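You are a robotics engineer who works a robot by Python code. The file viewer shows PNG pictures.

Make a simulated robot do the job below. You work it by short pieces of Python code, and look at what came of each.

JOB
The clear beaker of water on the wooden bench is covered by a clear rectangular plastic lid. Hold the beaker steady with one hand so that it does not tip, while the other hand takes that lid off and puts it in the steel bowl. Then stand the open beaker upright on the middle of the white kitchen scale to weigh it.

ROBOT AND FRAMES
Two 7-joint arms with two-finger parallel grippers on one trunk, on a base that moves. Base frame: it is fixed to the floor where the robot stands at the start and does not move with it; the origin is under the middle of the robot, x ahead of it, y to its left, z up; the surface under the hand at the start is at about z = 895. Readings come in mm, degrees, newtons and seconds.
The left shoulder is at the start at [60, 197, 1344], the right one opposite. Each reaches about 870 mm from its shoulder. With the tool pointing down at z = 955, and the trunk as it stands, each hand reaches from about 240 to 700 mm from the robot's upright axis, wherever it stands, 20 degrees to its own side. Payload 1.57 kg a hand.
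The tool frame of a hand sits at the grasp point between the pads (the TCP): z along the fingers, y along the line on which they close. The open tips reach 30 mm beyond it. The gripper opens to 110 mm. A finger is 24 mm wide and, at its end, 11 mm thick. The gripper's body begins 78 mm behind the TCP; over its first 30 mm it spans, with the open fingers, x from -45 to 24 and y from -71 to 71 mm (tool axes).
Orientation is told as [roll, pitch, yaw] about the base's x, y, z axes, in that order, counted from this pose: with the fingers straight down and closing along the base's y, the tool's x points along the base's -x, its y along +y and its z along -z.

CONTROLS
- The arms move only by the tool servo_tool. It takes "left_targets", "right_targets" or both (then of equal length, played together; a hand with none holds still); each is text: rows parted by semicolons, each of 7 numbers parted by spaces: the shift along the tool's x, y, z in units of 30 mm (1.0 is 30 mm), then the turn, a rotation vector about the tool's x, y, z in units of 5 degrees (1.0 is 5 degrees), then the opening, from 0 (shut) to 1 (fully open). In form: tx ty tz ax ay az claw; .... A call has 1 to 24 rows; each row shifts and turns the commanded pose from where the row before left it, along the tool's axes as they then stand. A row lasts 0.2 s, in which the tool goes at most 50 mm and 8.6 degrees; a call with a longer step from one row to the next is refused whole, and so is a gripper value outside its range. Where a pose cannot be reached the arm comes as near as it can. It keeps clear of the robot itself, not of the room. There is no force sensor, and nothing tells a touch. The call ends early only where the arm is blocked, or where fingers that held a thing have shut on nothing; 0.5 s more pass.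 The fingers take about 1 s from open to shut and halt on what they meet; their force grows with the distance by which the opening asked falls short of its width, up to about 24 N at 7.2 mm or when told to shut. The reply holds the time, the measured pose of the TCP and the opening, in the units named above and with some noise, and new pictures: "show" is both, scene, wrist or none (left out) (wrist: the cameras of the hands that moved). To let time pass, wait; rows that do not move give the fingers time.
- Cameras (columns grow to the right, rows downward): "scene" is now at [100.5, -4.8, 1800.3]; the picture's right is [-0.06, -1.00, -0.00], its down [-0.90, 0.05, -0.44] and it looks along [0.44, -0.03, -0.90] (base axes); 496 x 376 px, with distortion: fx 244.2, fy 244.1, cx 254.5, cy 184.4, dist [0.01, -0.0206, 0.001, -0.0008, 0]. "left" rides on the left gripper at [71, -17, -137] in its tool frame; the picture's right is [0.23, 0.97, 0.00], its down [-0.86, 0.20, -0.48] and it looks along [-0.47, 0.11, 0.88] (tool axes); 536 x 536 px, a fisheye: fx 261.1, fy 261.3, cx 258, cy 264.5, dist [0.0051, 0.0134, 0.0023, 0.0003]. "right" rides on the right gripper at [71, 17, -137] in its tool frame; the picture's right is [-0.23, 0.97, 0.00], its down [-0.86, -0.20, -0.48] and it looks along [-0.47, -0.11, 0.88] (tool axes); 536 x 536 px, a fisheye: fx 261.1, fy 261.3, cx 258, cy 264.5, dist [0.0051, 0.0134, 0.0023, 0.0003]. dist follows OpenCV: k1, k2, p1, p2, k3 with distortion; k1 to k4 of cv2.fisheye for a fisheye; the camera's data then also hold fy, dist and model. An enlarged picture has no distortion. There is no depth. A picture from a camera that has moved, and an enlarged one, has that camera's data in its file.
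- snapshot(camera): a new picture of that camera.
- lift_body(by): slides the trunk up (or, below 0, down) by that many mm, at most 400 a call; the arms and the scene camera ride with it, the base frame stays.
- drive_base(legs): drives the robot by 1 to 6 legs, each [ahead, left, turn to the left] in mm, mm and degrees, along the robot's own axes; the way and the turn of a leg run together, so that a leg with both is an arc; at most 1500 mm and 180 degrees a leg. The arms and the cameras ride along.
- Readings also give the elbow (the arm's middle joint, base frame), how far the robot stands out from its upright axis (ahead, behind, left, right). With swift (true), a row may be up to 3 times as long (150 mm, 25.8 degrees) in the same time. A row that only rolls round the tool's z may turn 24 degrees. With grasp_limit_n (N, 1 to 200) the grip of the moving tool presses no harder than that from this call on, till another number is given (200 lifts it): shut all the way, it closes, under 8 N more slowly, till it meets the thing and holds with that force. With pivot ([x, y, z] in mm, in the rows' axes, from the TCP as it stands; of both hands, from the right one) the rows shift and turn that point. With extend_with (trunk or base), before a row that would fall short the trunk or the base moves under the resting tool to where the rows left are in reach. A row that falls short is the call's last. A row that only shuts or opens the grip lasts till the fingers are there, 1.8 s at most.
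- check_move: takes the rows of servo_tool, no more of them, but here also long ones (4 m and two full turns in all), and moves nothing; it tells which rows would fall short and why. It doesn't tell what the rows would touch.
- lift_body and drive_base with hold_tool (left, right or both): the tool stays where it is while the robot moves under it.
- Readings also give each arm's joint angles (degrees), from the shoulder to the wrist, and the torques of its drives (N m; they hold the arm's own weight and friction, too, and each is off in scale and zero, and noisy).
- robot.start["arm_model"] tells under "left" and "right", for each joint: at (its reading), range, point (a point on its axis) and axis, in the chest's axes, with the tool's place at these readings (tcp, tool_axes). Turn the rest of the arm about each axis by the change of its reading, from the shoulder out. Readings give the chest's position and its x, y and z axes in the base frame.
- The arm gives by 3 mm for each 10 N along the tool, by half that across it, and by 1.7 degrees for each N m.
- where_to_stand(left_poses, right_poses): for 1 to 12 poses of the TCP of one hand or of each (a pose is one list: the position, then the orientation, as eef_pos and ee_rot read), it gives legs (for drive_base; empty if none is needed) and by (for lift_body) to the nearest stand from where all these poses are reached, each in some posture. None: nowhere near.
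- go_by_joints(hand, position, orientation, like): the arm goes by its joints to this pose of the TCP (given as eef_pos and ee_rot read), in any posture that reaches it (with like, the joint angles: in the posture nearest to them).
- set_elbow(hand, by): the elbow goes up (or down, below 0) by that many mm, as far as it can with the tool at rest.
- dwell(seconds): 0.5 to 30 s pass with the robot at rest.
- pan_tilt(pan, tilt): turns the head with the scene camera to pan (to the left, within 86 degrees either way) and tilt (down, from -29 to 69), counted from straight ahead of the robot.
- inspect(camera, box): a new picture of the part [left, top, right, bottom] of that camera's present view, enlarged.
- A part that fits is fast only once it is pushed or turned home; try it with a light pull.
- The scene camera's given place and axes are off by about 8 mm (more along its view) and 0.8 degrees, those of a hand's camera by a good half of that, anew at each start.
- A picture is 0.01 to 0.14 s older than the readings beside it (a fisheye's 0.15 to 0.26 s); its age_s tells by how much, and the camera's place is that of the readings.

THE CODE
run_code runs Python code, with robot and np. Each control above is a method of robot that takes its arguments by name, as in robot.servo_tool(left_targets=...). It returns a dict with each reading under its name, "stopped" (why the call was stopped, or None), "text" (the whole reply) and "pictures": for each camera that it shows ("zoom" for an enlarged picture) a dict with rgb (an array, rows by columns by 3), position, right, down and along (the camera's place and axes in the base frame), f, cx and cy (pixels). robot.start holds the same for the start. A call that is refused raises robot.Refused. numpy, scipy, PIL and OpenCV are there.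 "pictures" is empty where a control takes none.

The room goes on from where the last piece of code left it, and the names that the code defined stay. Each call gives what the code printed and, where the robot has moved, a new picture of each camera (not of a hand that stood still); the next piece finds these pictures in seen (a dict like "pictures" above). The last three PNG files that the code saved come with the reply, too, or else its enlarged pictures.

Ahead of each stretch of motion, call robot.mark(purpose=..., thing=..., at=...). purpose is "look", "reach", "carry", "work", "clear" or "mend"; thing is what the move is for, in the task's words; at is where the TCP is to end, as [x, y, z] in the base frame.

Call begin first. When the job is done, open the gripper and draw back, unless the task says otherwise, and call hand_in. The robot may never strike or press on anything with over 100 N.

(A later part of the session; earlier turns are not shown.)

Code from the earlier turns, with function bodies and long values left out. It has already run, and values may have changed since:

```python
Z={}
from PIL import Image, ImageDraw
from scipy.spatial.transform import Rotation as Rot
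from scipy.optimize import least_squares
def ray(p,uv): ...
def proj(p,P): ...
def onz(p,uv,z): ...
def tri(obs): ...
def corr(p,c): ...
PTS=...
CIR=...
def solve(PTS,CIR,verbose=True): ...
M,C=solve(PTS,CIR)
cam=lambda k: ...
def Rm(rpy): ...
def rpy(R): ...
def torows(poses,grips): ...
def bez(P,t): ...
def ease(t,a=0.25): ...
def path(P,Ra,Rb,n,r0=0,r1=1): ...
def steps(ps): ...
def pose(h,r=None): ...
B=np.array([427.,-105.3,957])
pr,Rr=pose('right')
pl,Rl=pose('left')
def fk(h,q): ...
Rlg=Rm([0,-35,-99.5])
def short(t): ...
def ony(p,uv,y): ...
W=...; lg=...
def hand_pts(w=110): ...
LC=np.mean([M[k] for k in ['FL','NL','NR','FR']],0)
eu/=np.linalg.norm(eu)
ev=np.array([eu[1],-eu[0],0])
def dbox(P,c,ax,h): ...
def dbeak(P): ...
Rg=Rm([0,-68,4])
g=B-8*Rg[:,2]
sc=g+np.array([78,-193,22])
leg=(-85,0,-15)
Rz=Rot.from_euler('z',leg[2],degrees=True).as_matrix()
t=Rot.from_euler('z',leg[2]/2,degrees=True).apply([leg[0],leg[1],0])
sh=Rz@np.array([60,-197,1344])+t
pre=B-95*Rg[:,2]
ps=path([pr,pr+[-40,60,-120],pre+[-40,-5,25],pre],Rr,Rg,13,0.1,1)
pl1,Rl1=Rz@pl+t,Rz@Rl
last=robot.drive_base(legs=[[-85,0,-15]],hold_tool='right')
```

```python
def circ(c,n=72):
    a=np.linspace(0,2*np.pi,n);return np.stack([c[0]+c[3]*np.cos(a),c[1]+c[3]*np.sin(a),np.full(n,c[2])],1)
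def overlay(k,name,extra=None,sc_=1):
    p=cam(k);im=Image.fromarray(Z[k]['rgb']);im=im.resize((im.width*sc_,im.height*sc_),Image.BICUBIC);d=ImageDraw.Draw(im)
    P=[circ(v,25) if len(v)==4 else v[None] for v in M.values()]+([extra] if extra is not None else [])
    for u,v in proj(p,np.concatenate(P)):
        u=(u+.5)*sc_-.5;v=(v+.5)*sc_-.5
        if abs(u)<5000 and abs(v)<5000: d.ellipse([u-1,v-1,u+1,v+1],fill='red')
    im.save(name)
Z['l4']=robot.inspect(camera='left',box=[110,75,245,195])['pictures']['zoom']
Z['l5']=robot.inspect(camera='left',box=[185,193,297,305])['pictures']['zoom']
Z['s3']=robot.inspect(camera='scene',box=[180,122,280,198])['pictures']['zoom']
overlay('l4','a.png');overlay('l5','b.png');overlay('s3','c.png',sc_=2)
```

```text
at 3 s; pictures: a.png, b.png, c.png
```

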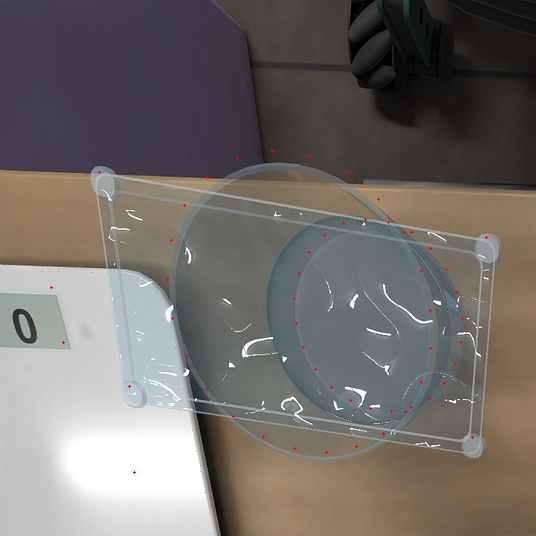

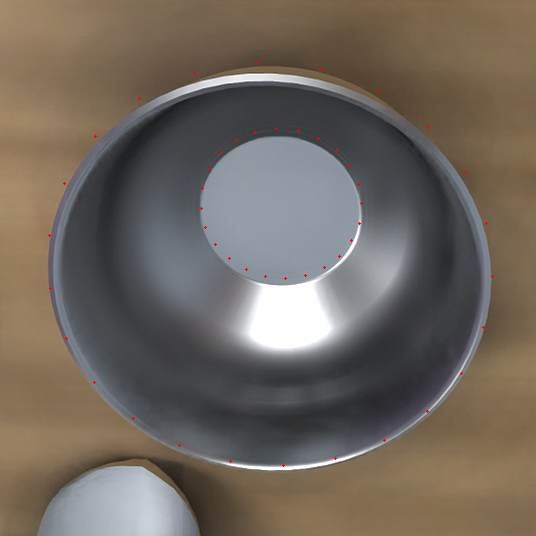

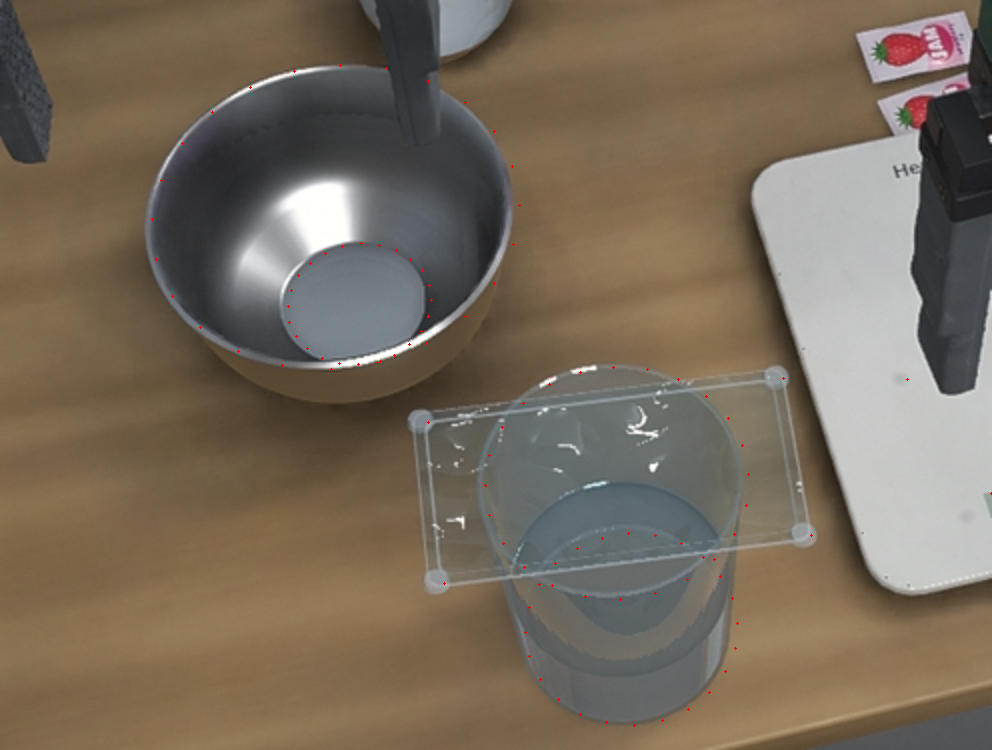

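```python
Z['r5']=robot.inspect(camera='right',box=[320,150,450,280])['pictures']['zoom']
Z['r6']=robot.inspect(camera='right',box=[180,180,330,330])['pictures']['zoom']
Z['l6']=robot.inspect(camera='left',box=[25,110,170,255])['pictures']['zoom']
overlay('r5','a.png');overlay('r6','b.png');overlay('l6','c.png')
```

```text
at 3 s; pictures: a.png, b.png, c.png
```

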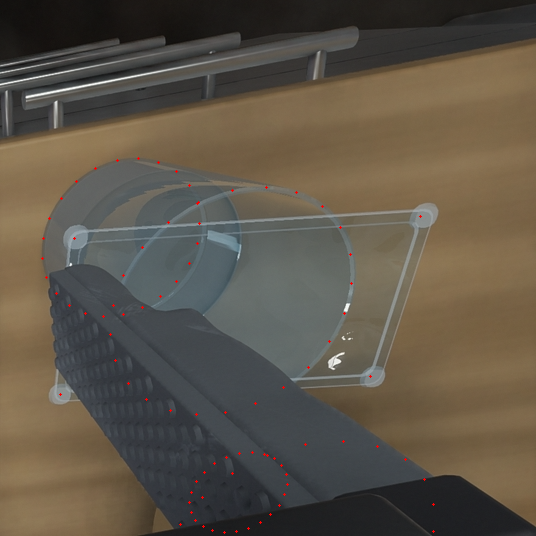

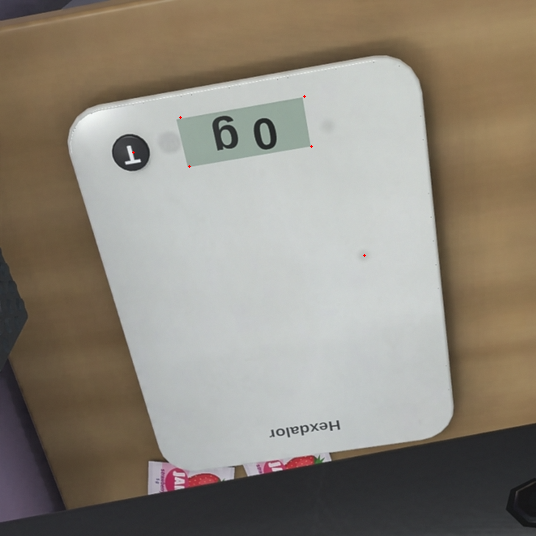

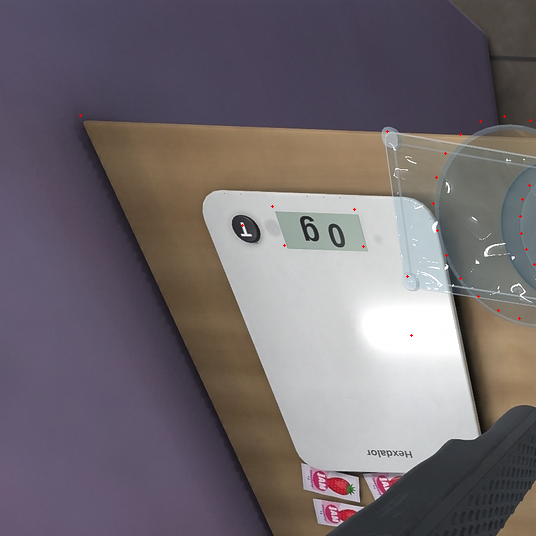

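```python
OLD={'s0','s1','s2','sa','sb','l0','l1','l2','l3','lb','r0','r1','r2','r3','r4'}
def add(n,k,uv): PTS[n].append((k,uv))
h=lambda u,v:((u+.5)/2-.5,(v+.5)/2-.5)
for n,uv in dict(FL=(473,445),NL=(487,248),NR=(105,182),FR=(134,393)).items(): add(n,'l4',uv)
for n,uv in dict(FL=h(420,421),NL=h(437,582),NR=h(804,535),FR=h(777,377)).items(): add(n,'s3',uv)
for n,uv in dict(FL=(373,376),NL=(424,215),NR=(76,237),FR=(60,394)).items(): add(n,'r5',uv)
for n,uv in dict(T=(131,152),dNR=(177,118),dFR=(188,166),dNL=(303,97),dFL=(311,146),spot=(364,255)).items(): add(n,'r6',uv)
for n,uv in dict(T=(246,229),dNR=(275,211),dFR=(287,249),dNL=(358,214),dFL=(367,251),tabNR=(84,122)).items(): add(n,'l6',uv)
add('spot','s3',h(900,379))
CIR['rim']+=[('l4',[(170,288),(283,163),(438,338),(328,460)]),('s3',[h(478,478),h(742,482),h(605,365),h(610,597)])]
CIR['bowl']+=[('l5',[(48,270),(492,272),(270,72),(270,470)]),('s3',[h(146,228),h(513,205),h(340,65),h(325,369)])]
CIR['bowlbot']+=[('l5',[(201,210),(361,212),(280,137),(282,285)]),('s3',[h(282,304),h(425,298),h(357,242)])]
CIR['base']+=[('s3',[h(625,723),h(560,700),h(690,702)])]
def camx(k,C):
    q=corr(Z[k],C[k[0]])
    if k in OLD and 'o' in C:
        o=C['o'];Rz_=Rot.from_euler('z',o[2],degrees=True).as_matrix()
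        q['position']=Rz_@q['position']+[o[0],o[1],0]
        for a in ('right','down','along'): q[a]=Rz_@q[a]
    return q
def solve(PTS,CIR):
    pn=list(PTS);cn=list(CIR);N=21
    x0=np.concatenate([np.zeros(N)]+[M[n] if n in M else tri([(Z[k],uv) for k,uv in PTS[n]])[0] for n in pn]+[M[n] for n in cn])
    gc=lambda x:{'s':x[:6],'l':x[6:12],'r':x[12:18],'o':x[18:21]}
    def res(x):
        C=gc(x);out=list(x[:N]/np.array([4,4,7,.5,.5,.5]+[2.5,2.5,3.5,.3,.3,.3]*2+[2,2,.3]))
        cams={k:camx(k,C) for k in Z}
        for i,n in enumerate(pn):
            P=x[N+3*i:N+3+3*i]
            for k,uv in PTS[n]:
                o,d=ray(cams[k],uv);out+=list(np.cross(P-o,d)/(2 if n=='tabNR' else 0.7))
        b=N+3*len(pn)
        for i,n in enumerate(cn):
            c=x[b+4*i:b+4*i+4]
            for k,uvs in CIR[n]:
                for uv in uvs:
                    o,d=ray(cams[k],uv);P=o+d*(c[2]-o[2])/d[2];e=P[:2]-c[:2];rr=np.linalg.norm(e);dr=d[:2]@e/rr
                    out.append((rr-c[3])*abs(d[2])/np.hypot(d[2],dr)/0.7)
        ib=b+4*cn.index('base');ir=b+4*cn.index('rim')
        out+=list((x[ib:ib+2]-x[ir:ir+2])/0.3)+[(x[ib+2]-895)/4]
        zs=x[[N+2,N+5,N+8,N+11]];out+=list((zs-zs.mean())/0.3)
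        zs=x[[N+3*pn.index(n)+2 for n in ['dNR','dFR','dNL','dFL','spot']]];out+=list((zs-zs.mean())/0.3)
        return np.array(out)
    so=least_squares(res,x0,loss='soft_l1',max_nfev=25);x=so.x
    o={n:x[N+3*i:N+3+3*i] for i,n in enumerate(pn)};b=N+3*len(pn)
    o.update({n:x[b+4*i:b+4*i+4] for i,n in enumerate(cn)})
    print(so.cost,np.abs(so.fun).max(),gc(x))
    for n in o: print(n,o[n])
    return o,gc(x)
M,C=solve(PTS,CIR)
cam=lambda k: camx(k,C)
```

```text
27.91361847463871 1.9201751999927044 {'s': array([ 3.12,  1.01, 11.25, -0.39, -0.15, -0.1 ]), 'l': array([ 0.02, -2.19, -1.78, -0.18,  0.17, -0.04]), 'r': array([-0.52,  2.83,  3.94, -0.15, -0.22,  0.17]), 'o': array([-0.11, -0.19,  0.  ])}
FL [ 470.96  -47.64 1029.86]
NL [ 406.03  -36.78 1029.83]
NR [ 384.38 -165.73 1029.84]
FR [ 449.42 -176.54 1029.67]
T [ 417.73 -347.    918.26]
dNR [ 406.86 -320.52  918.01]
dFR [ 431.04 -322.65  917.98]
dNL [ 410.42 -261.39  918.03]
dFL [ 434.25 -263.14  918.06]
spot [ 496.59 -248.61  917.97]
tabNR [ 347.85 -447.35  895.99]
bowl [611.42 -38.89 973.12  74.75]
bowlbot [611.38 -38.73 906.06  31.01]
rim [ 427.89 -106.7  1028.52   47.58]
base [ 427.86 -106.94  900.41   41.61]
at 3 s; pictures: none, as the robot has not moved
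```

```python
def upd():
    global B,LC,eu,ev,lyaw
    B=np.array([*M['rim'][:2],958.])
    LC=np.mean([M[k] for k in ['FL','NL','NR','FR']],0);eu=(M['FL']+M['NL']-M['NR']-M['FR']);eu[2]=0;eu/=np.linalg.norm(eu);ev=np.array([eu[1],-eu[0],0])
    lyaw=np.degrees(np.arctan2(-eu[1],-eu[0]))
upd();print(LC,lyaw)
Rlg=Rm([0,-35,lyaw]);lg=LC+57*eu;lg[2]=1052
lpre=lg-50*Rlg[:,2]
pr,Rr=pose('right');pl,Rl=pose('left')
pre=B-95*Rg[:,2]
n=15
psr=path([pr,pr+[-40,60,-120],pre+[-40,-5,25],pre],Rr,Rg,n,0.1,1)
psl=path([pl,lpre-30*Rlg[:,2]+[10,0,0],lpre],Rl,Rlg,n)
print(steps(psr),steps(psl),lpre)
rr=torows(psr,[1]*n);rl=torows(psl,np.linspace(1,0.88,n))
ck=robot.check_move(left_targets=rl,right_targets=rr)['text'];print(ck)
if 'every row' in ck and 'short' not in ck:
    robot.mark(purpose='reach',thing='clear beaker of water',at=[420,-107,961])
    last=robot.servo_tool(left_targets=rl,right_targets=rr);print(last['text'])
```

```text
[ 427.69 -106.67 1029.8 ] -99.50772430707242
(np.float64(22.67017382800049), np.float64(6.7445105024638154)) (np.float64(11.446421155800676), np.float64(8.049602567790705)) [ 441.85  -22.17 1092.96]
every row is in reach
clock: 7.2
left_eef_pos: [440.2, -21.6, 1095.3]
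left_ee_rot: [-0.1, -34.8, -99.2]
left_gripper_width: 97.3
left_joint angles: [38.3, 55.7, 43.9, 102.6, -0.4, 33.4, -93.3]
left_joint torques: [0.49, -12.4, 3.68, -4.67, 0.39, 0.1, -0.07]
left_elbow: [282.2, 269.8, 1498.3]
right_eef_pos: [339.9, -113.4, 993.8]
right_ee_rot: [0.5, -67.8, 3.5]
right_gripper_width: 110.0
right_joint angles: [-25.1, 77.9, 6.1, 130.2, 9.6, -96.6, -1.3]
right_joint torques: [-0.02, -13.39, 0.37, 0.51, 0.07, -1.31, -0.1]
right_elbow: [228.8, -135.2, 1372.0]
left joints allow a turn about the tool's z of: [120.0, -310.0]
right joints allow a turn about the tool's z of: [270.0, 0.0]
trunk travel left (down, up): [-839.0, 151.0]
robot x, y, heading: [-82.1, 10.7, -14.7]
stands out: [579.0, 332.0, 423.0, 306.0]
chest position: [-81.5, 11.8, 1343.5]
chest axes: [[0.9679, -0.2513, -0.0023], [0.2513, 0.9679, -0.0011], [0.0025, 0.0005, 1.0]]
head pan, tilt: [-3.4, 64.0]
at 7 s; pictures: scene, right, left
```

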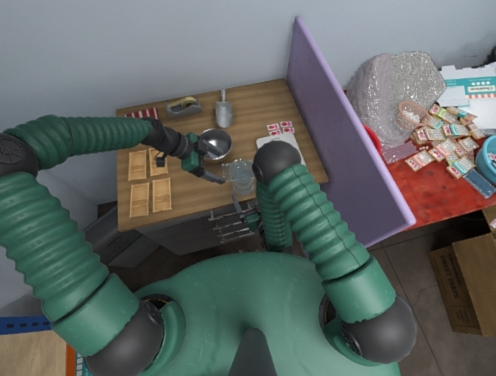

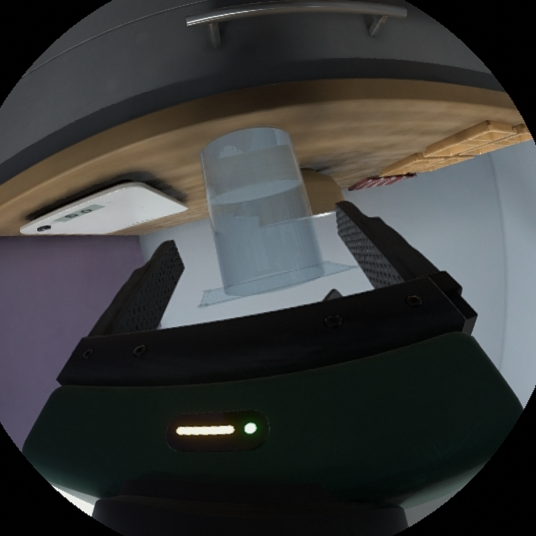

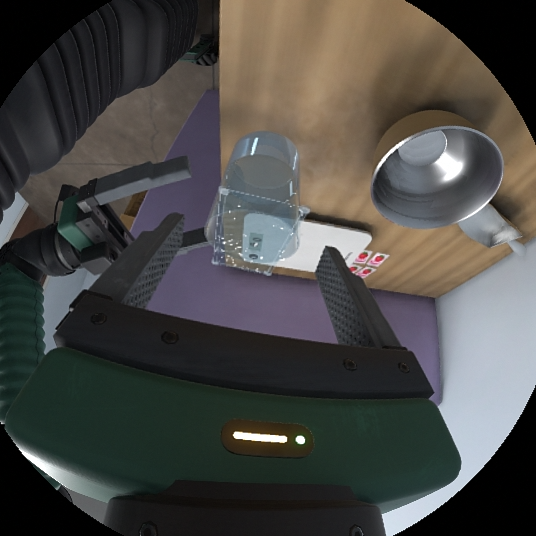

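```python
Z['r7']=robot.inspect(camera='right',box=[180,120,375,315])['pictures']['zoom']
Z['l7']=robot.inspect(camera='left',box=[180,125,340,285])['pictures']['zoom']
Z['l8']=robot.inspect(camera='left',box=[365,100,510,240])['pictures']['zoom']
overlay('r7','a.png',sc_=2);overlay('l7','b.png',sc_=2);overlay('l8','c.png')
for k in ['r7','l7','l8']: print(Z[k]['position'],Z[k]['along'])
print(seen['left']['position'],seen['right']['position'])
```

```text
[ 185.5 -107.2  979.1] [ 0.99 -0.04  0.1 ]
[ 446.   116.2 1165.5] [-0.04 -0.89 -0.45]
[ 446.   116.2 1165.5] [-0.04 -0.89 -0.45]
[ 446.   116.2 1165.5] [ 185.5 -107.2  979.1]
at 7 s; pictures: a.png, b.png, c.png
```

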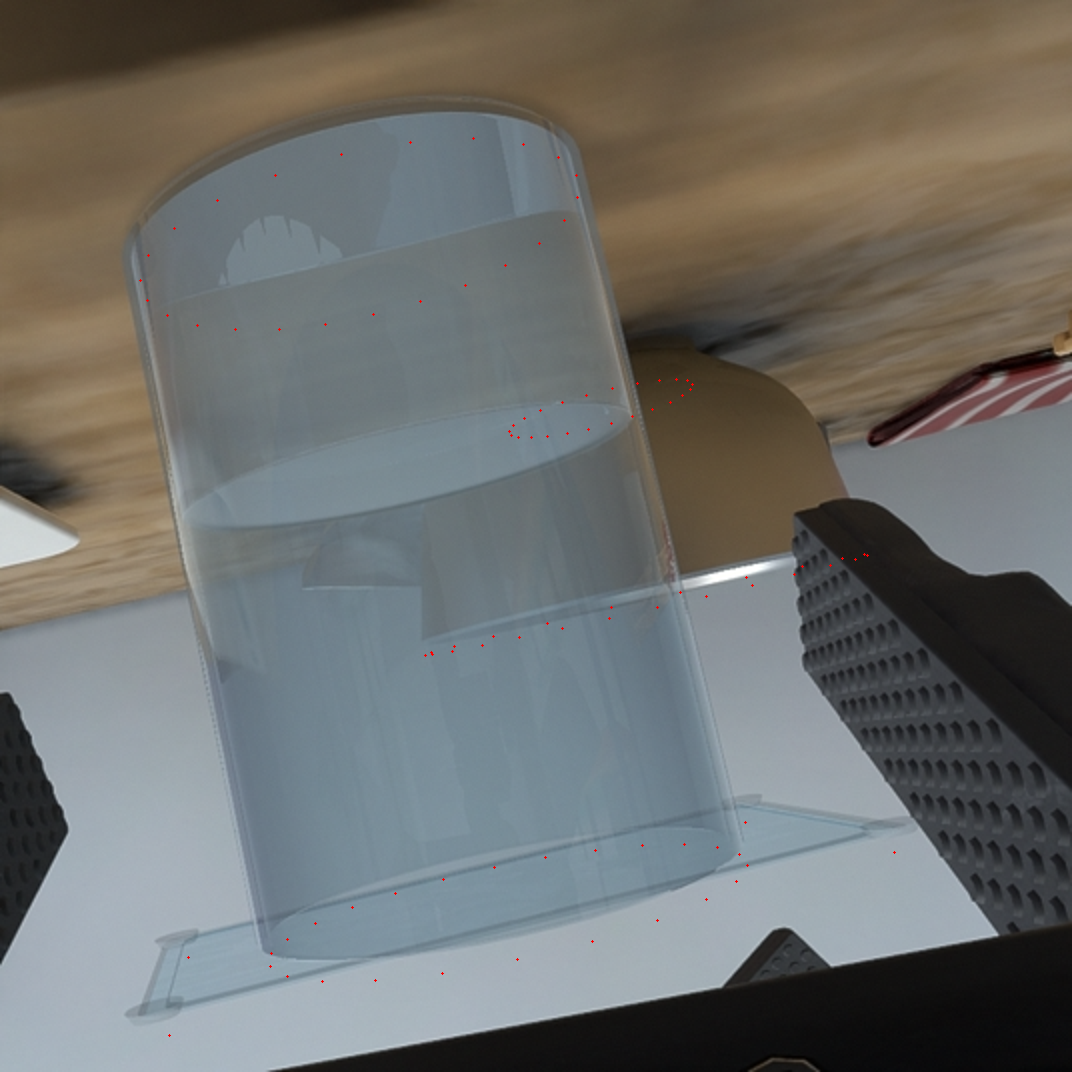

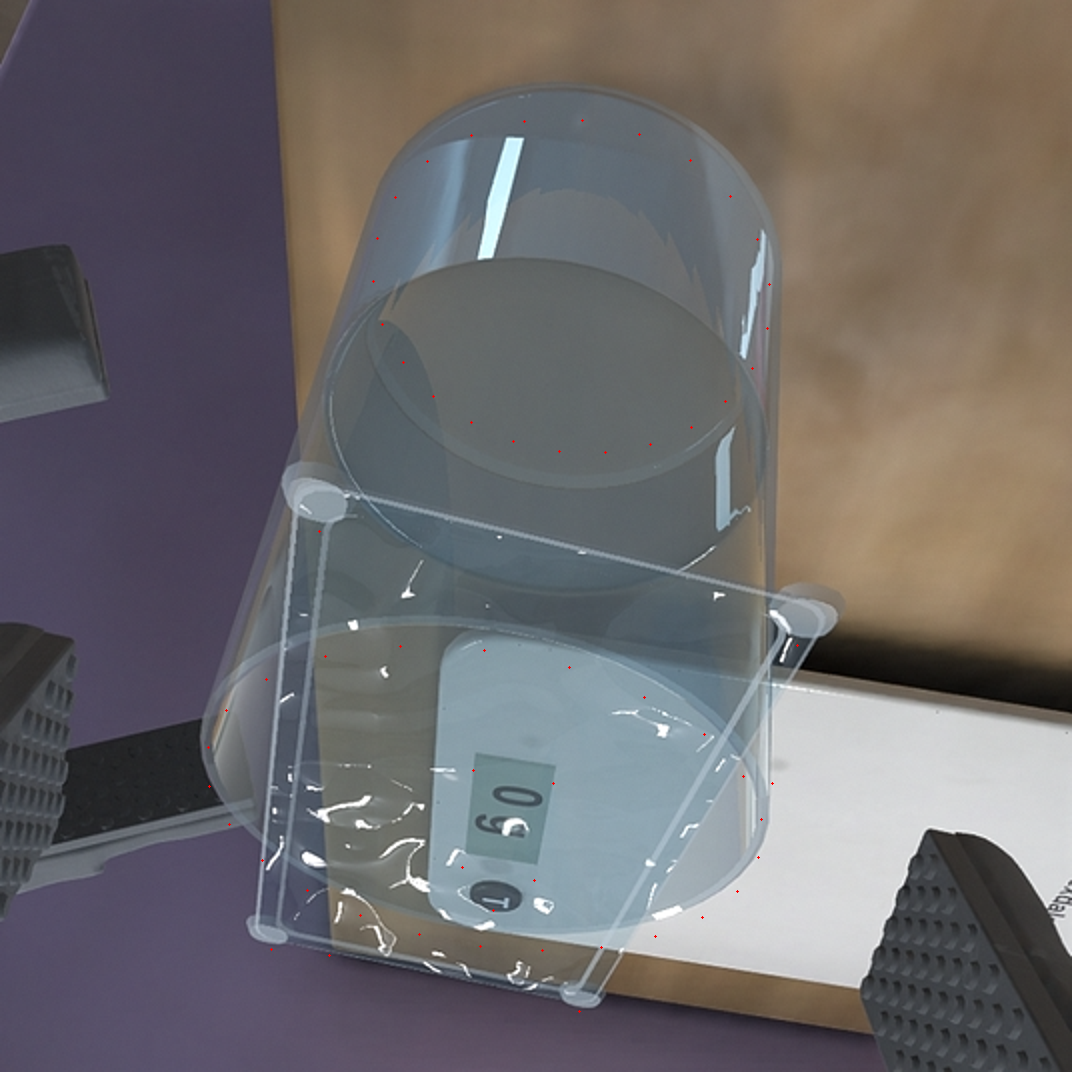

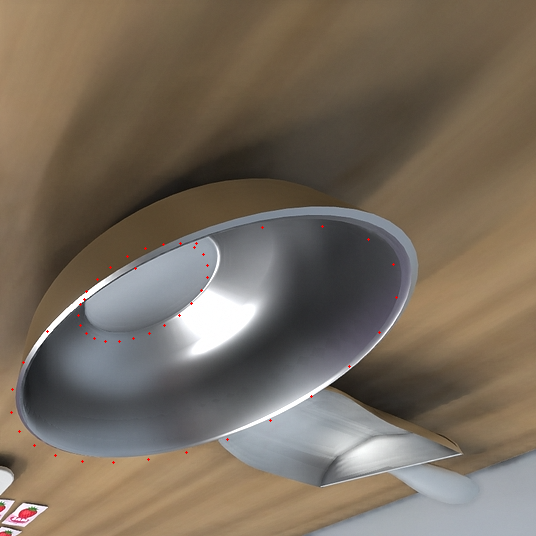

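```python
for n,uv in dict(FL=h(742,801),NL=h(888,826),NR=h(154,1012),FR=h(177,939)).items(): add(n,'r7',uv)
for n,uv in dict(FL=h(808,612),NL=h(316,494),NR=h(267,929),FR=h(582,994),T=h(495,896),dNL=h(474,753),dFL=h(555,766),dFR=h(538,863),dNR=h(466,851)).items(): add(n,'l7',uv)
CIR['rim']+=[('l7',[h(201,740),h(440,616),h(769,815),h(560,936)]),('r7',[h(262,949),h(740,847)])]
CIR['base']+=[('l7',[h(560,83),h(680,119),h(440,117)]),('r7',[h(440,95),h(250,141)])]
CIR['bowl']+=[('l8',[(418,266),(320,207),(16,400),(110,457),(300,404),(110,272)])]
CIR['bowlbot']+=[('l8',[(220,257),(112,332),(180,308)])]
M,C=solve(PTS,CIR);upd();print(B,LC,lyaw)
# finger tip corners as a check of the mounts
def tips(hand,k,w,r=None):
    p,R=pose(hand,r);return np.array([p+R@[x,y*w/2,30] for y in (-1,1) for x in (-12,12)])
print(proj(cam('r7'),tips('right','r7',110))*2,proj(cam('l7'),tips('left','l7',97.3))*2)
overlay('r7','a.png',np.r_[tips('right','r7',110),tips('left','l7',97.3)],sc_=2);overlay('l7','b.png',np.r_[tips('right','r7',110),tips('left','l7',97.3)],sc_=2)
```

```text
37.87793698865387 2.5825706223687015 {'s': array([ 2.13,  1.11, 16.6 , -0.43, -0.26, -0.26]), 'l': array([ 2.08, -4.01,  3.27, -0.3 ,  0.29, -0.23]), 'r': array([ 2.4 ,  2.04,  9.04, -0.17, -0.2 ,  0.04]), 'o': array([-0.04, -0.34, -0.  ])}
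FL [ 472.86  -45.29 1024.97]
NL [ 407.9   -34.75 1024.96]
NR [ 386.6  -163.5  1025.02]
FR [ 451.65 -174.18 1024.86]
T [ 420.72 -344.98  912.58]
dNR [ 409.91 -318.5   912.23]
dFR [ 434.05 -320.54  912.21]
dNL [ 413.09 -259.31  912.38]
dFL [ 436.97 -260.97  912.38]
spot [ 499.4  -246.24  912.29]
tabNR [ 351.16 -446.04  889.68]
bowl [613.05 -35.99 968.55  74.69]
bowlbot [613.58 -35.9  900.28  31.1 ]
rim [ 429.93 -104.49 1023.89   47.52]
base [ 429.9  -104.67  896.05   41.8 ]
[ 429.93 -104.49  958.  ] [ 429.75 -104.43 1024.95] -99.36912147984964
[[ 70.86 832.72]
 [  9.76 690.36]
 [803.01 679.82]
 [788.49 515.63]] [[  62.71  845.49]
 [  83.1   651.35]
 [ 856.14 1011.53]
 [ 925.73  840.13]]
at 7 s; pictures: a.png, b.png
```

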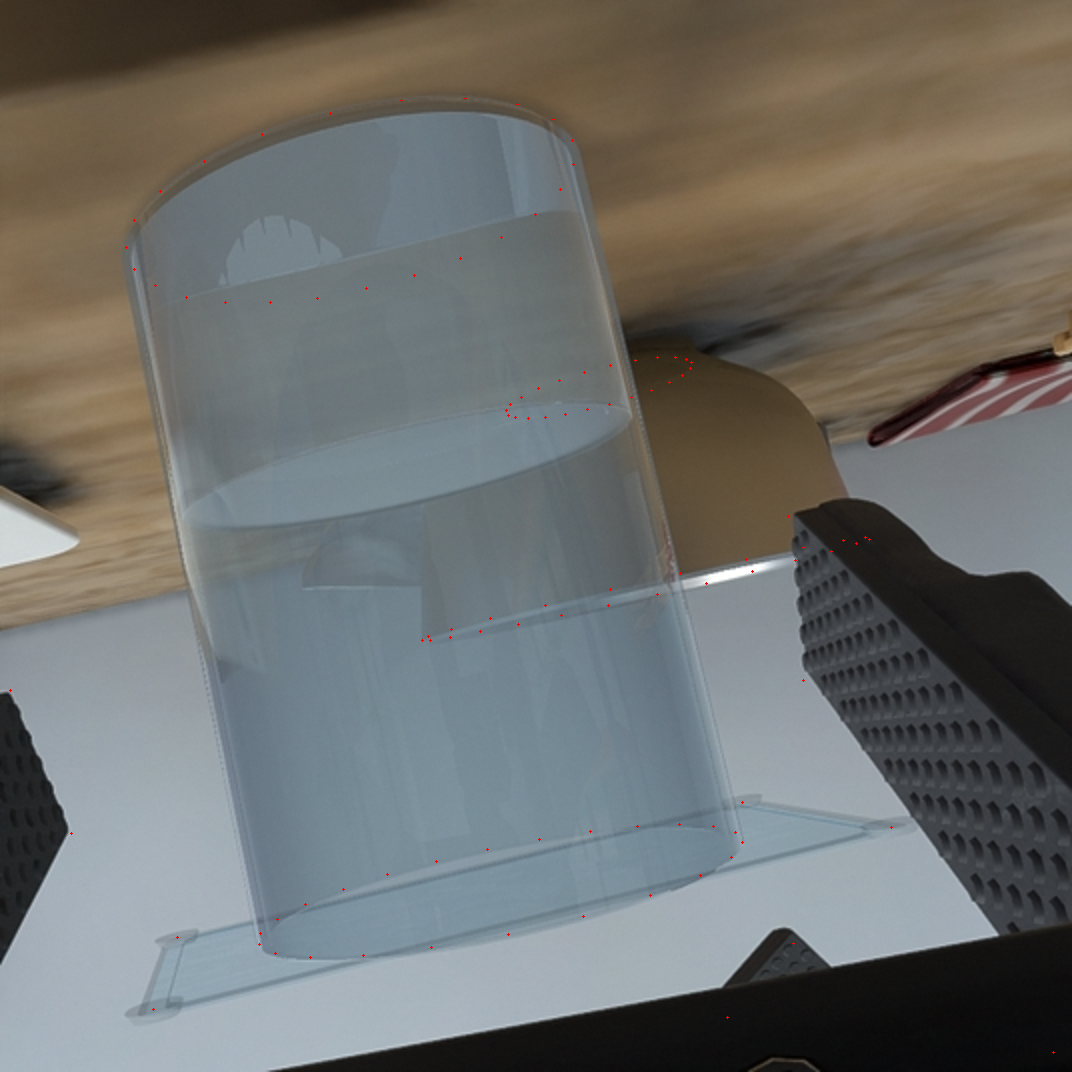

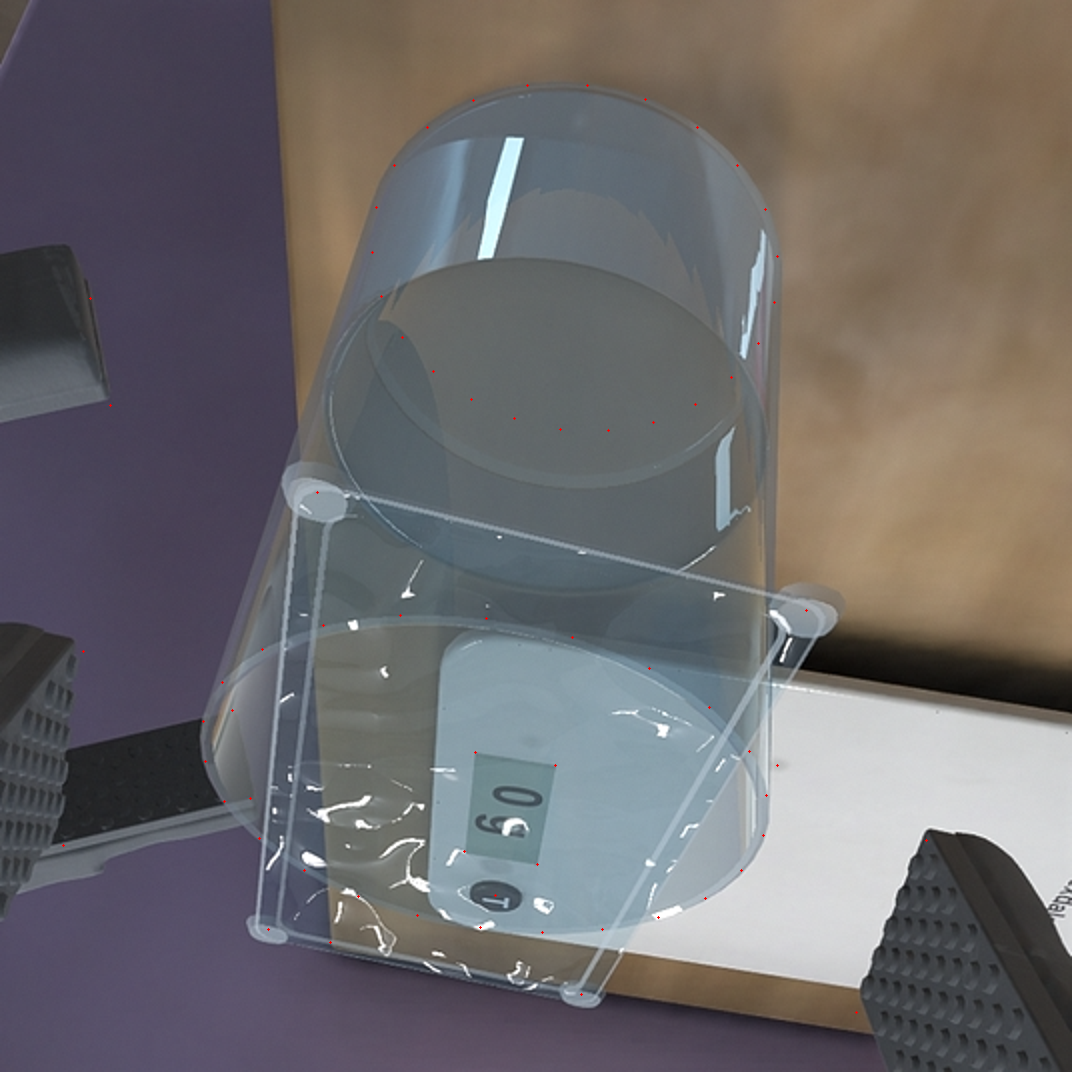

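```python
pr,Rr=pose('right')
Rg=Rm([0,-68,4]);B[2]=954
g=B-6*Rg[:,2]
n=7
psr=path([pr,g-45*Rg[:,2],g],Rr,Rg,n)
print(g,steps(psr))
robot.mark(purpose='reach',thing='clear beaker of water',at=[float(v) for v in g])
last=robot.servo_tool(right_targets=torows(psr+[psr[-1]],[1]*n+[0]),grasp_limit_n=20);print(last['text'])
```

```text
[ 424.38 -104.88  956.25] (np.float64(17.68968798628415), np.float64(0.05276387038049526))
clock: 10.0
left_eef_pos: [440.2, -21.7, 1095.1]
left_ee_rot: [-0.2, -35.0, -99.2]
left_gripper_width: 97.3
left_joint angles: [38.3, 55.7, 43.9, 102.6, -0.4, 33.4, -93.4]
left_joint torques: [0.07, -12.04, 3.8, -4.79, 0.4, 0.13, -0.08]
left_elbow: [282.2, 269.8, 1498.3]
right_eef_pos: [424.8, -103.8, 958.5]
right_ee_rot: [-0.6, -68.3, 4.3]
right_gripper_width: 91.1
right_joint angles: [-24.5, 80.8, 4.7, 111.3, 8.3, -81.0, -3.3]
right_joint torques: [-0.17, -14.42, 0.15, -0.62, -0.05, -0.65, -0.13]
right_elbow: [228.9, -138.8, 1358.5]
right joints allow a turn about the tool's z of: [220.0, 0.0]
trunk travel left (down, up): [-839.0, 151.0]
robot x, y, heading: [-82.1, 10.7, -14.7]
stands out: [579.0, 332.0, 423.0, 306.0]
chest position: [-81.3, 11.7, 1343.5]
chest axes: [[0.9679, -0.2513, -0.0024], [0.2513, 0.9679, -0.0011], [0.0026, 0.0005, 1.0]]
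head pan, tilt: [-3.4, 64.0]
at 10 s; pictures: scene, right
```

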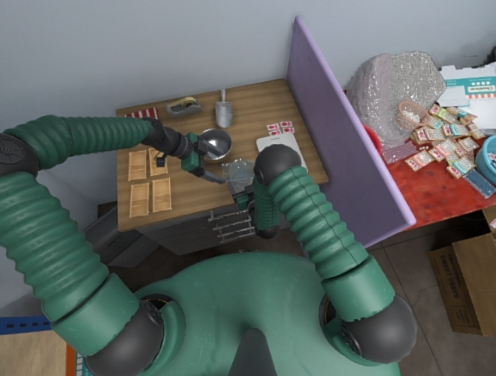

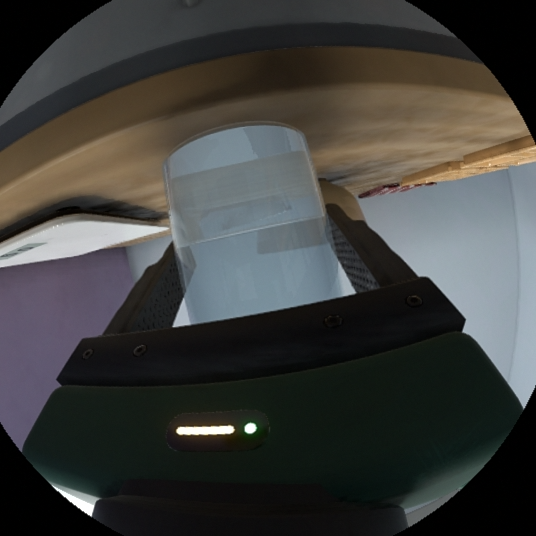

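```python
rgrip=last
Z['l9']=robot.inspect(camera='left',box=[180,125,340,285])['pictures']['zoom']
Z['l10']=robot.inspect(camera='left',box=[205,170,320,240])['pictures']['zoom']
Z['l11']=robot.snapshot(camera='left')['pictures']['left']
Z['r8']=robot.inspect(camera='right',box=[135,105,375,345])['pictures']['zoom']
overlay('l9','a.png',sc_=2);overlay('l10','b.png',sc_=2);Image.fromarray(Z['l11']['rgb']).save('c.png')
```

```text
at 10 s; pictures: a.png, b.png, c.png
```

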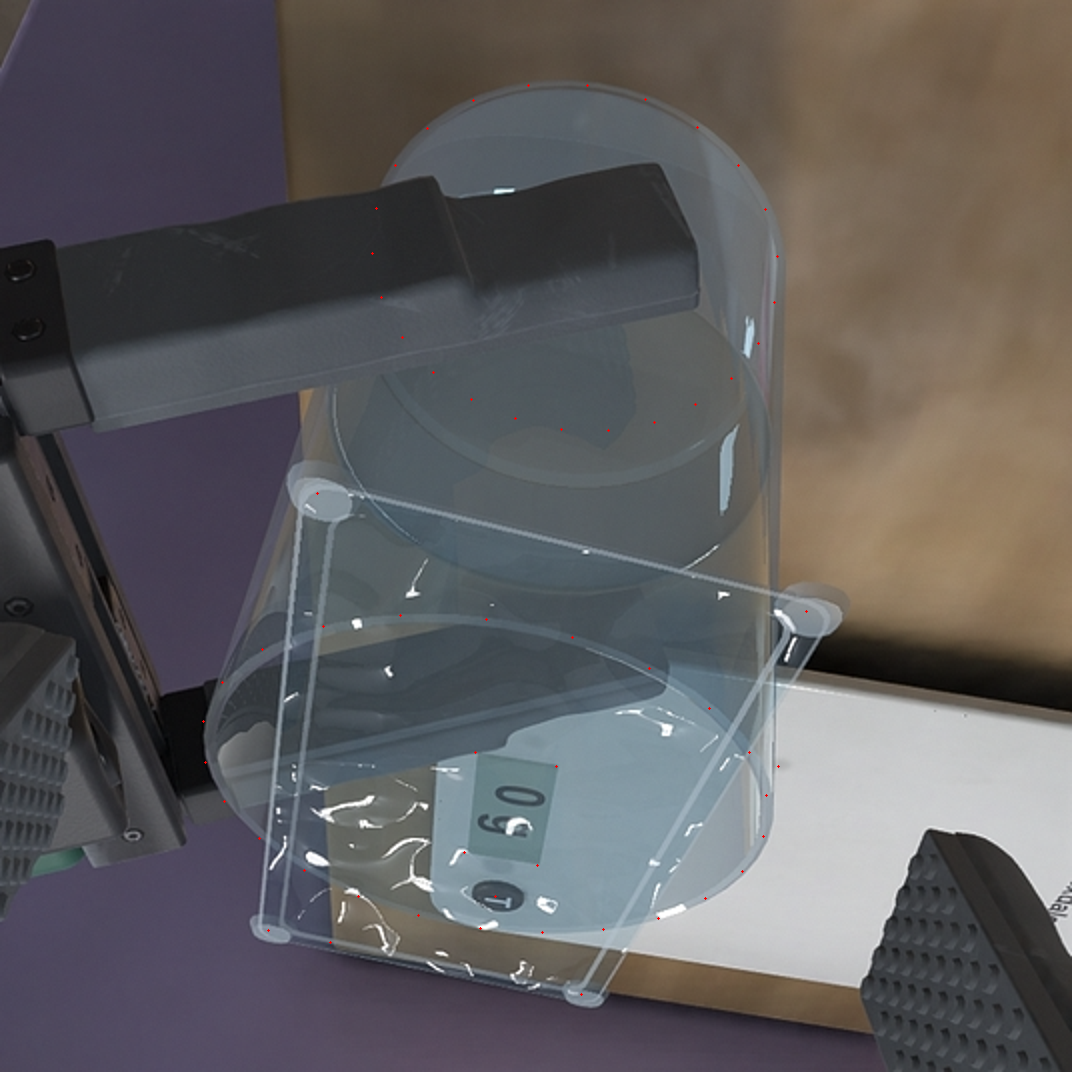

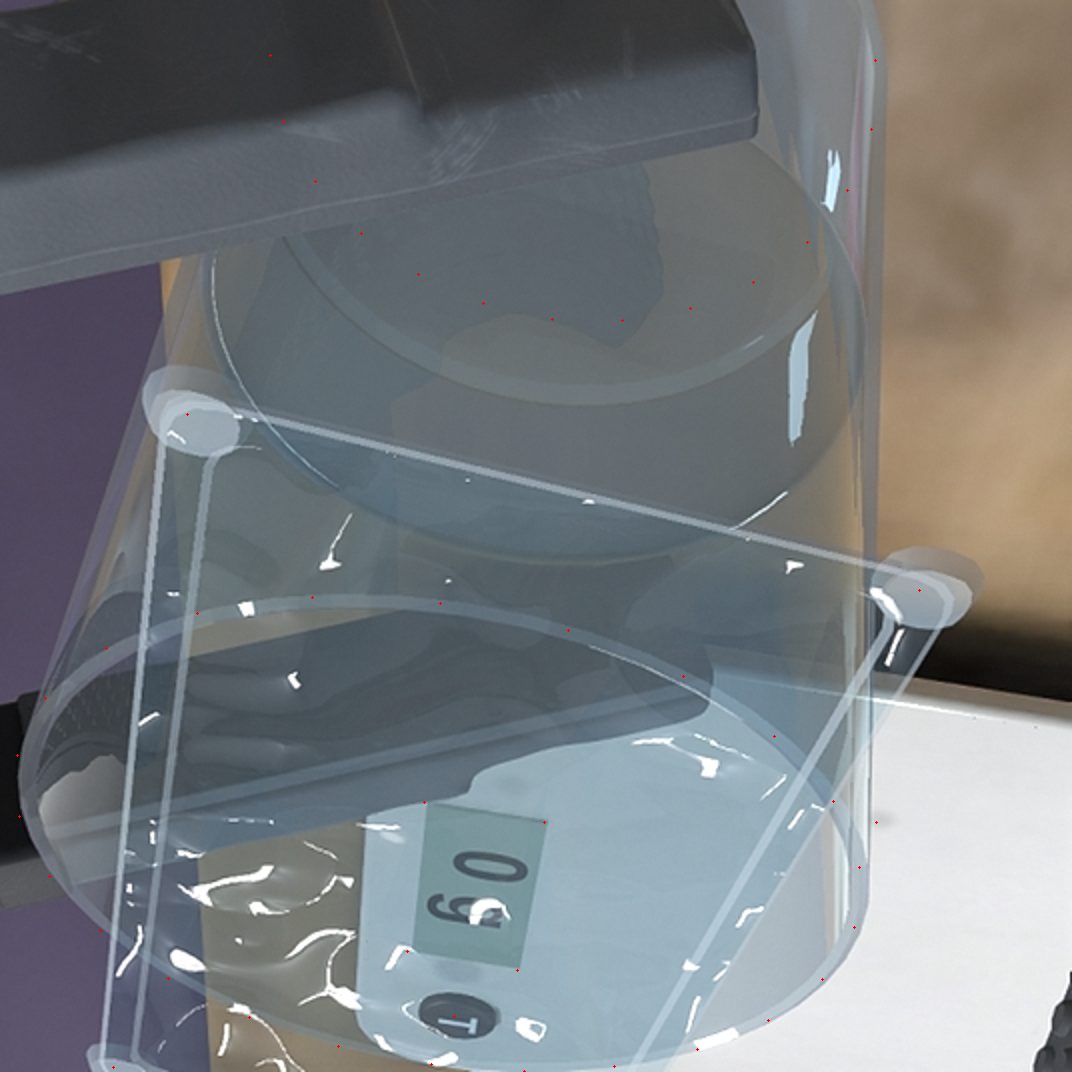

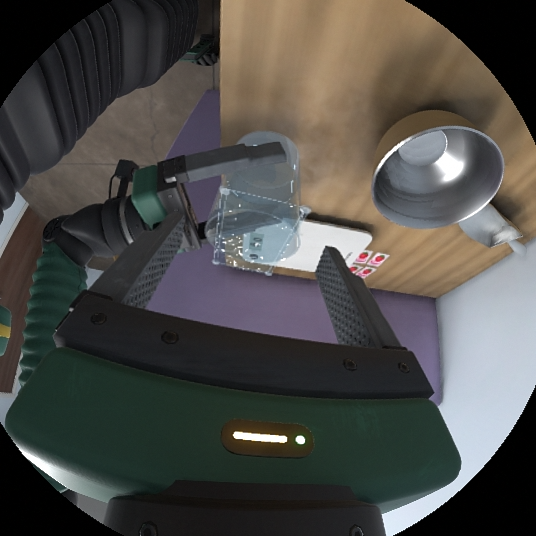

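```python
Rlg=Rm([0,-35,lyaw]);lg=LC+56.8*eu+0.4*ev;lg[2]=1047.7
pl,Rl=pose('left');n=5
psl=path([pl,lg-20*Rlg[:,2]+[0,0,3],lg],Rl,Rlg,n)
print(lg,steps(psl))
robot.mark(purpose='reach',thing='clear rectangular plastic lid',at=[float(v) for v in lg])
last=robot.servo_tool(left_targets=torows(psl,[0.83]*n));print(last['text'])
Z['l12']=robot.inspect(camera='left',box=[160,170,360,330])['pictures']['zoom']
overlay('l12','a.png',tips('left','',last['left_gripper_width']),sc_=2)
p,R=pose('left');print([( (q-LC)@eu,(q-LC)@ev,q[2]) for q in tips('left','',69)])
```

```text
[ 439.4   -48.45 1047.7 ] (np.float64(14.523299829910451), np.float64(0.046034126216538504))
clock: 11.4
left_eef_pos: [440.6, -46.1, 1046.9]
left_ee_rot: [0.2, -35.1, -99.5]
left_gripper_width: 91.2
left_joint angles: [33.2, 62.7, 41.3, 99.4, -2.1, 28.3, -93.3]
left_joint torques: [0.1, -12.82, 3.84, -4.24, 0.33, 0.04, -0.09]
left_elbow: [303.6, 258.9, 1464.3]
right_eef_pos: [424.7, -103.8, 958.5]
right_ee_rot: [-0.6, -68.2, 4.3]
right_gripper_width: 91.0
right_joint angles: [-24.5, 80.8, 4.8, 111.4, 8.3, -81.0, -3.3]
right_joint torques: [-0.2, -13.84, 0.19, -0.71, -0.12, -0.63, -0.1]
right_elbow: [233.4, -136.9, 1360.6]
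left joints allow a turn about the tool's z of: [120.0, -310.0]
trunk travel left (down, up): [-839.0, 151.0]
robot x, y, heading: [-82.1, 10.7, -14.7]
stands out: [583.0, 332.0, 413.0, 306.0]
chest position: [-81.3, 11.6, 1343.5]
chest axes: [[0.9679, -0.2513, -0.0025], [0.2513, 0.9679, -0.001], [0.0027, 0.0004, 1.0]]
head pan, tilt: [-3.4, 64.0]
[(np.float64(32.25716354908559), np.float64(-33.25153500034505), np.float64(1029.1571933315302)), (np.float64(51.892705539530574), np.float64(-33.20668221765079), np.float64(1015.3570672824915)), (np.float64(32.23804312927674), np.float64(35.74818096701217), np.float64(1029.3542487388909)), (np.float64(51.87358511972173), np.float64(35.79303374970649), np.float64(1015.5541226898521))]
at 11 s; pictures: scene, left, a.png
```

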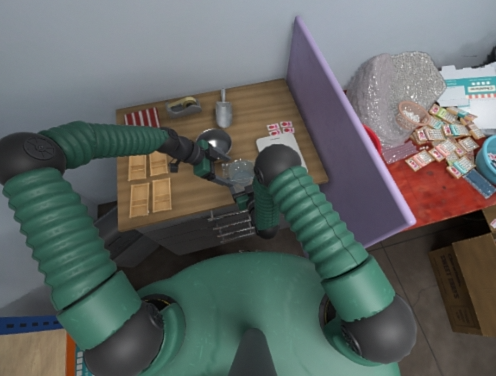

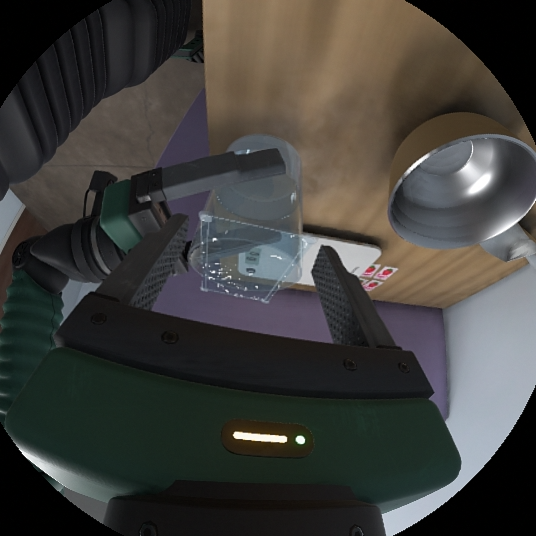

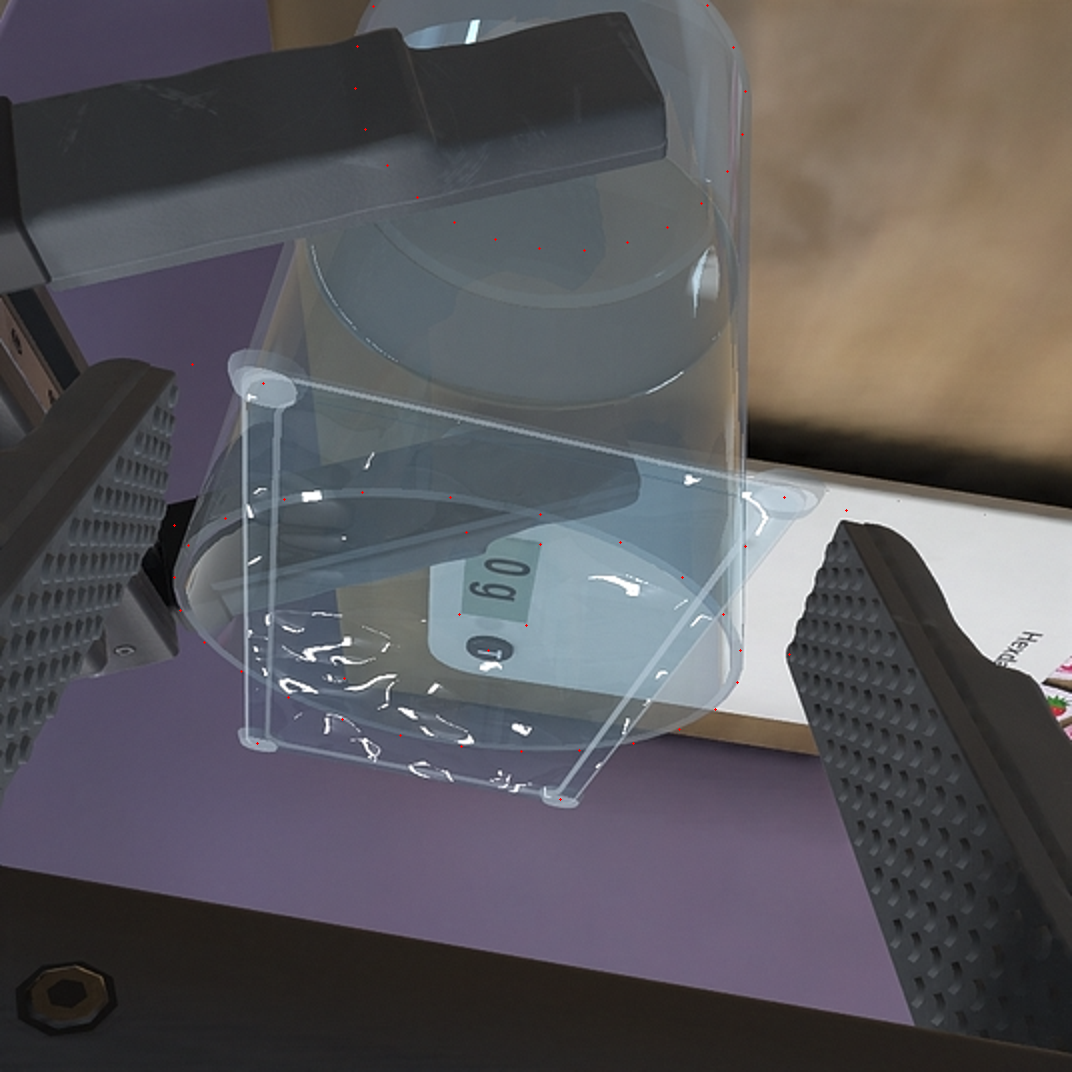

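```python
last=robot.servo_tool(left_targets='0 0 0 0 0 0 0',grasp_limit_n=9);print(last['text'][:420])
Z['l13']=robot.inspect(camera='left',box=[160,170,360,330])['pictures']['zoom']
Z['s4']=robot.inspect(camera='scene',box=[190,125,280,200])['pictures']['zoom']
overlay('l13','a.png',tips('left','',last['left_gripper_width']),sc_=2);overlay('s4','b.png',sc_=2)
```

```text
clock: 13.7
left_eef_pos: [440.3, -46.1, 1047.3]
left_ee_rot: [0.4, -34.8, -99.6]
left_gripper_width: 71.8
left_joint angles: [33.0, 62.4, 41.2, 99.6, -2.2, 28.1, -93.0]
left_joint torques: [0.67, -12.72, 3.99, -4.17, 0.4, 0.18, -0.08]
left_elbow: [306.6, 252.6, 1466.2]
right_eef_pos: [424.7, -103.8, 958.5]
right_ee_rot: [-0.6, -68.1, 4.3]
right_gripper_width: 91.0
right_joint angles: [-24.5, 80.8, 4.8, 111.3, 8.3, -
at 14 s; pictures: scene, left, a.png, b.png
```

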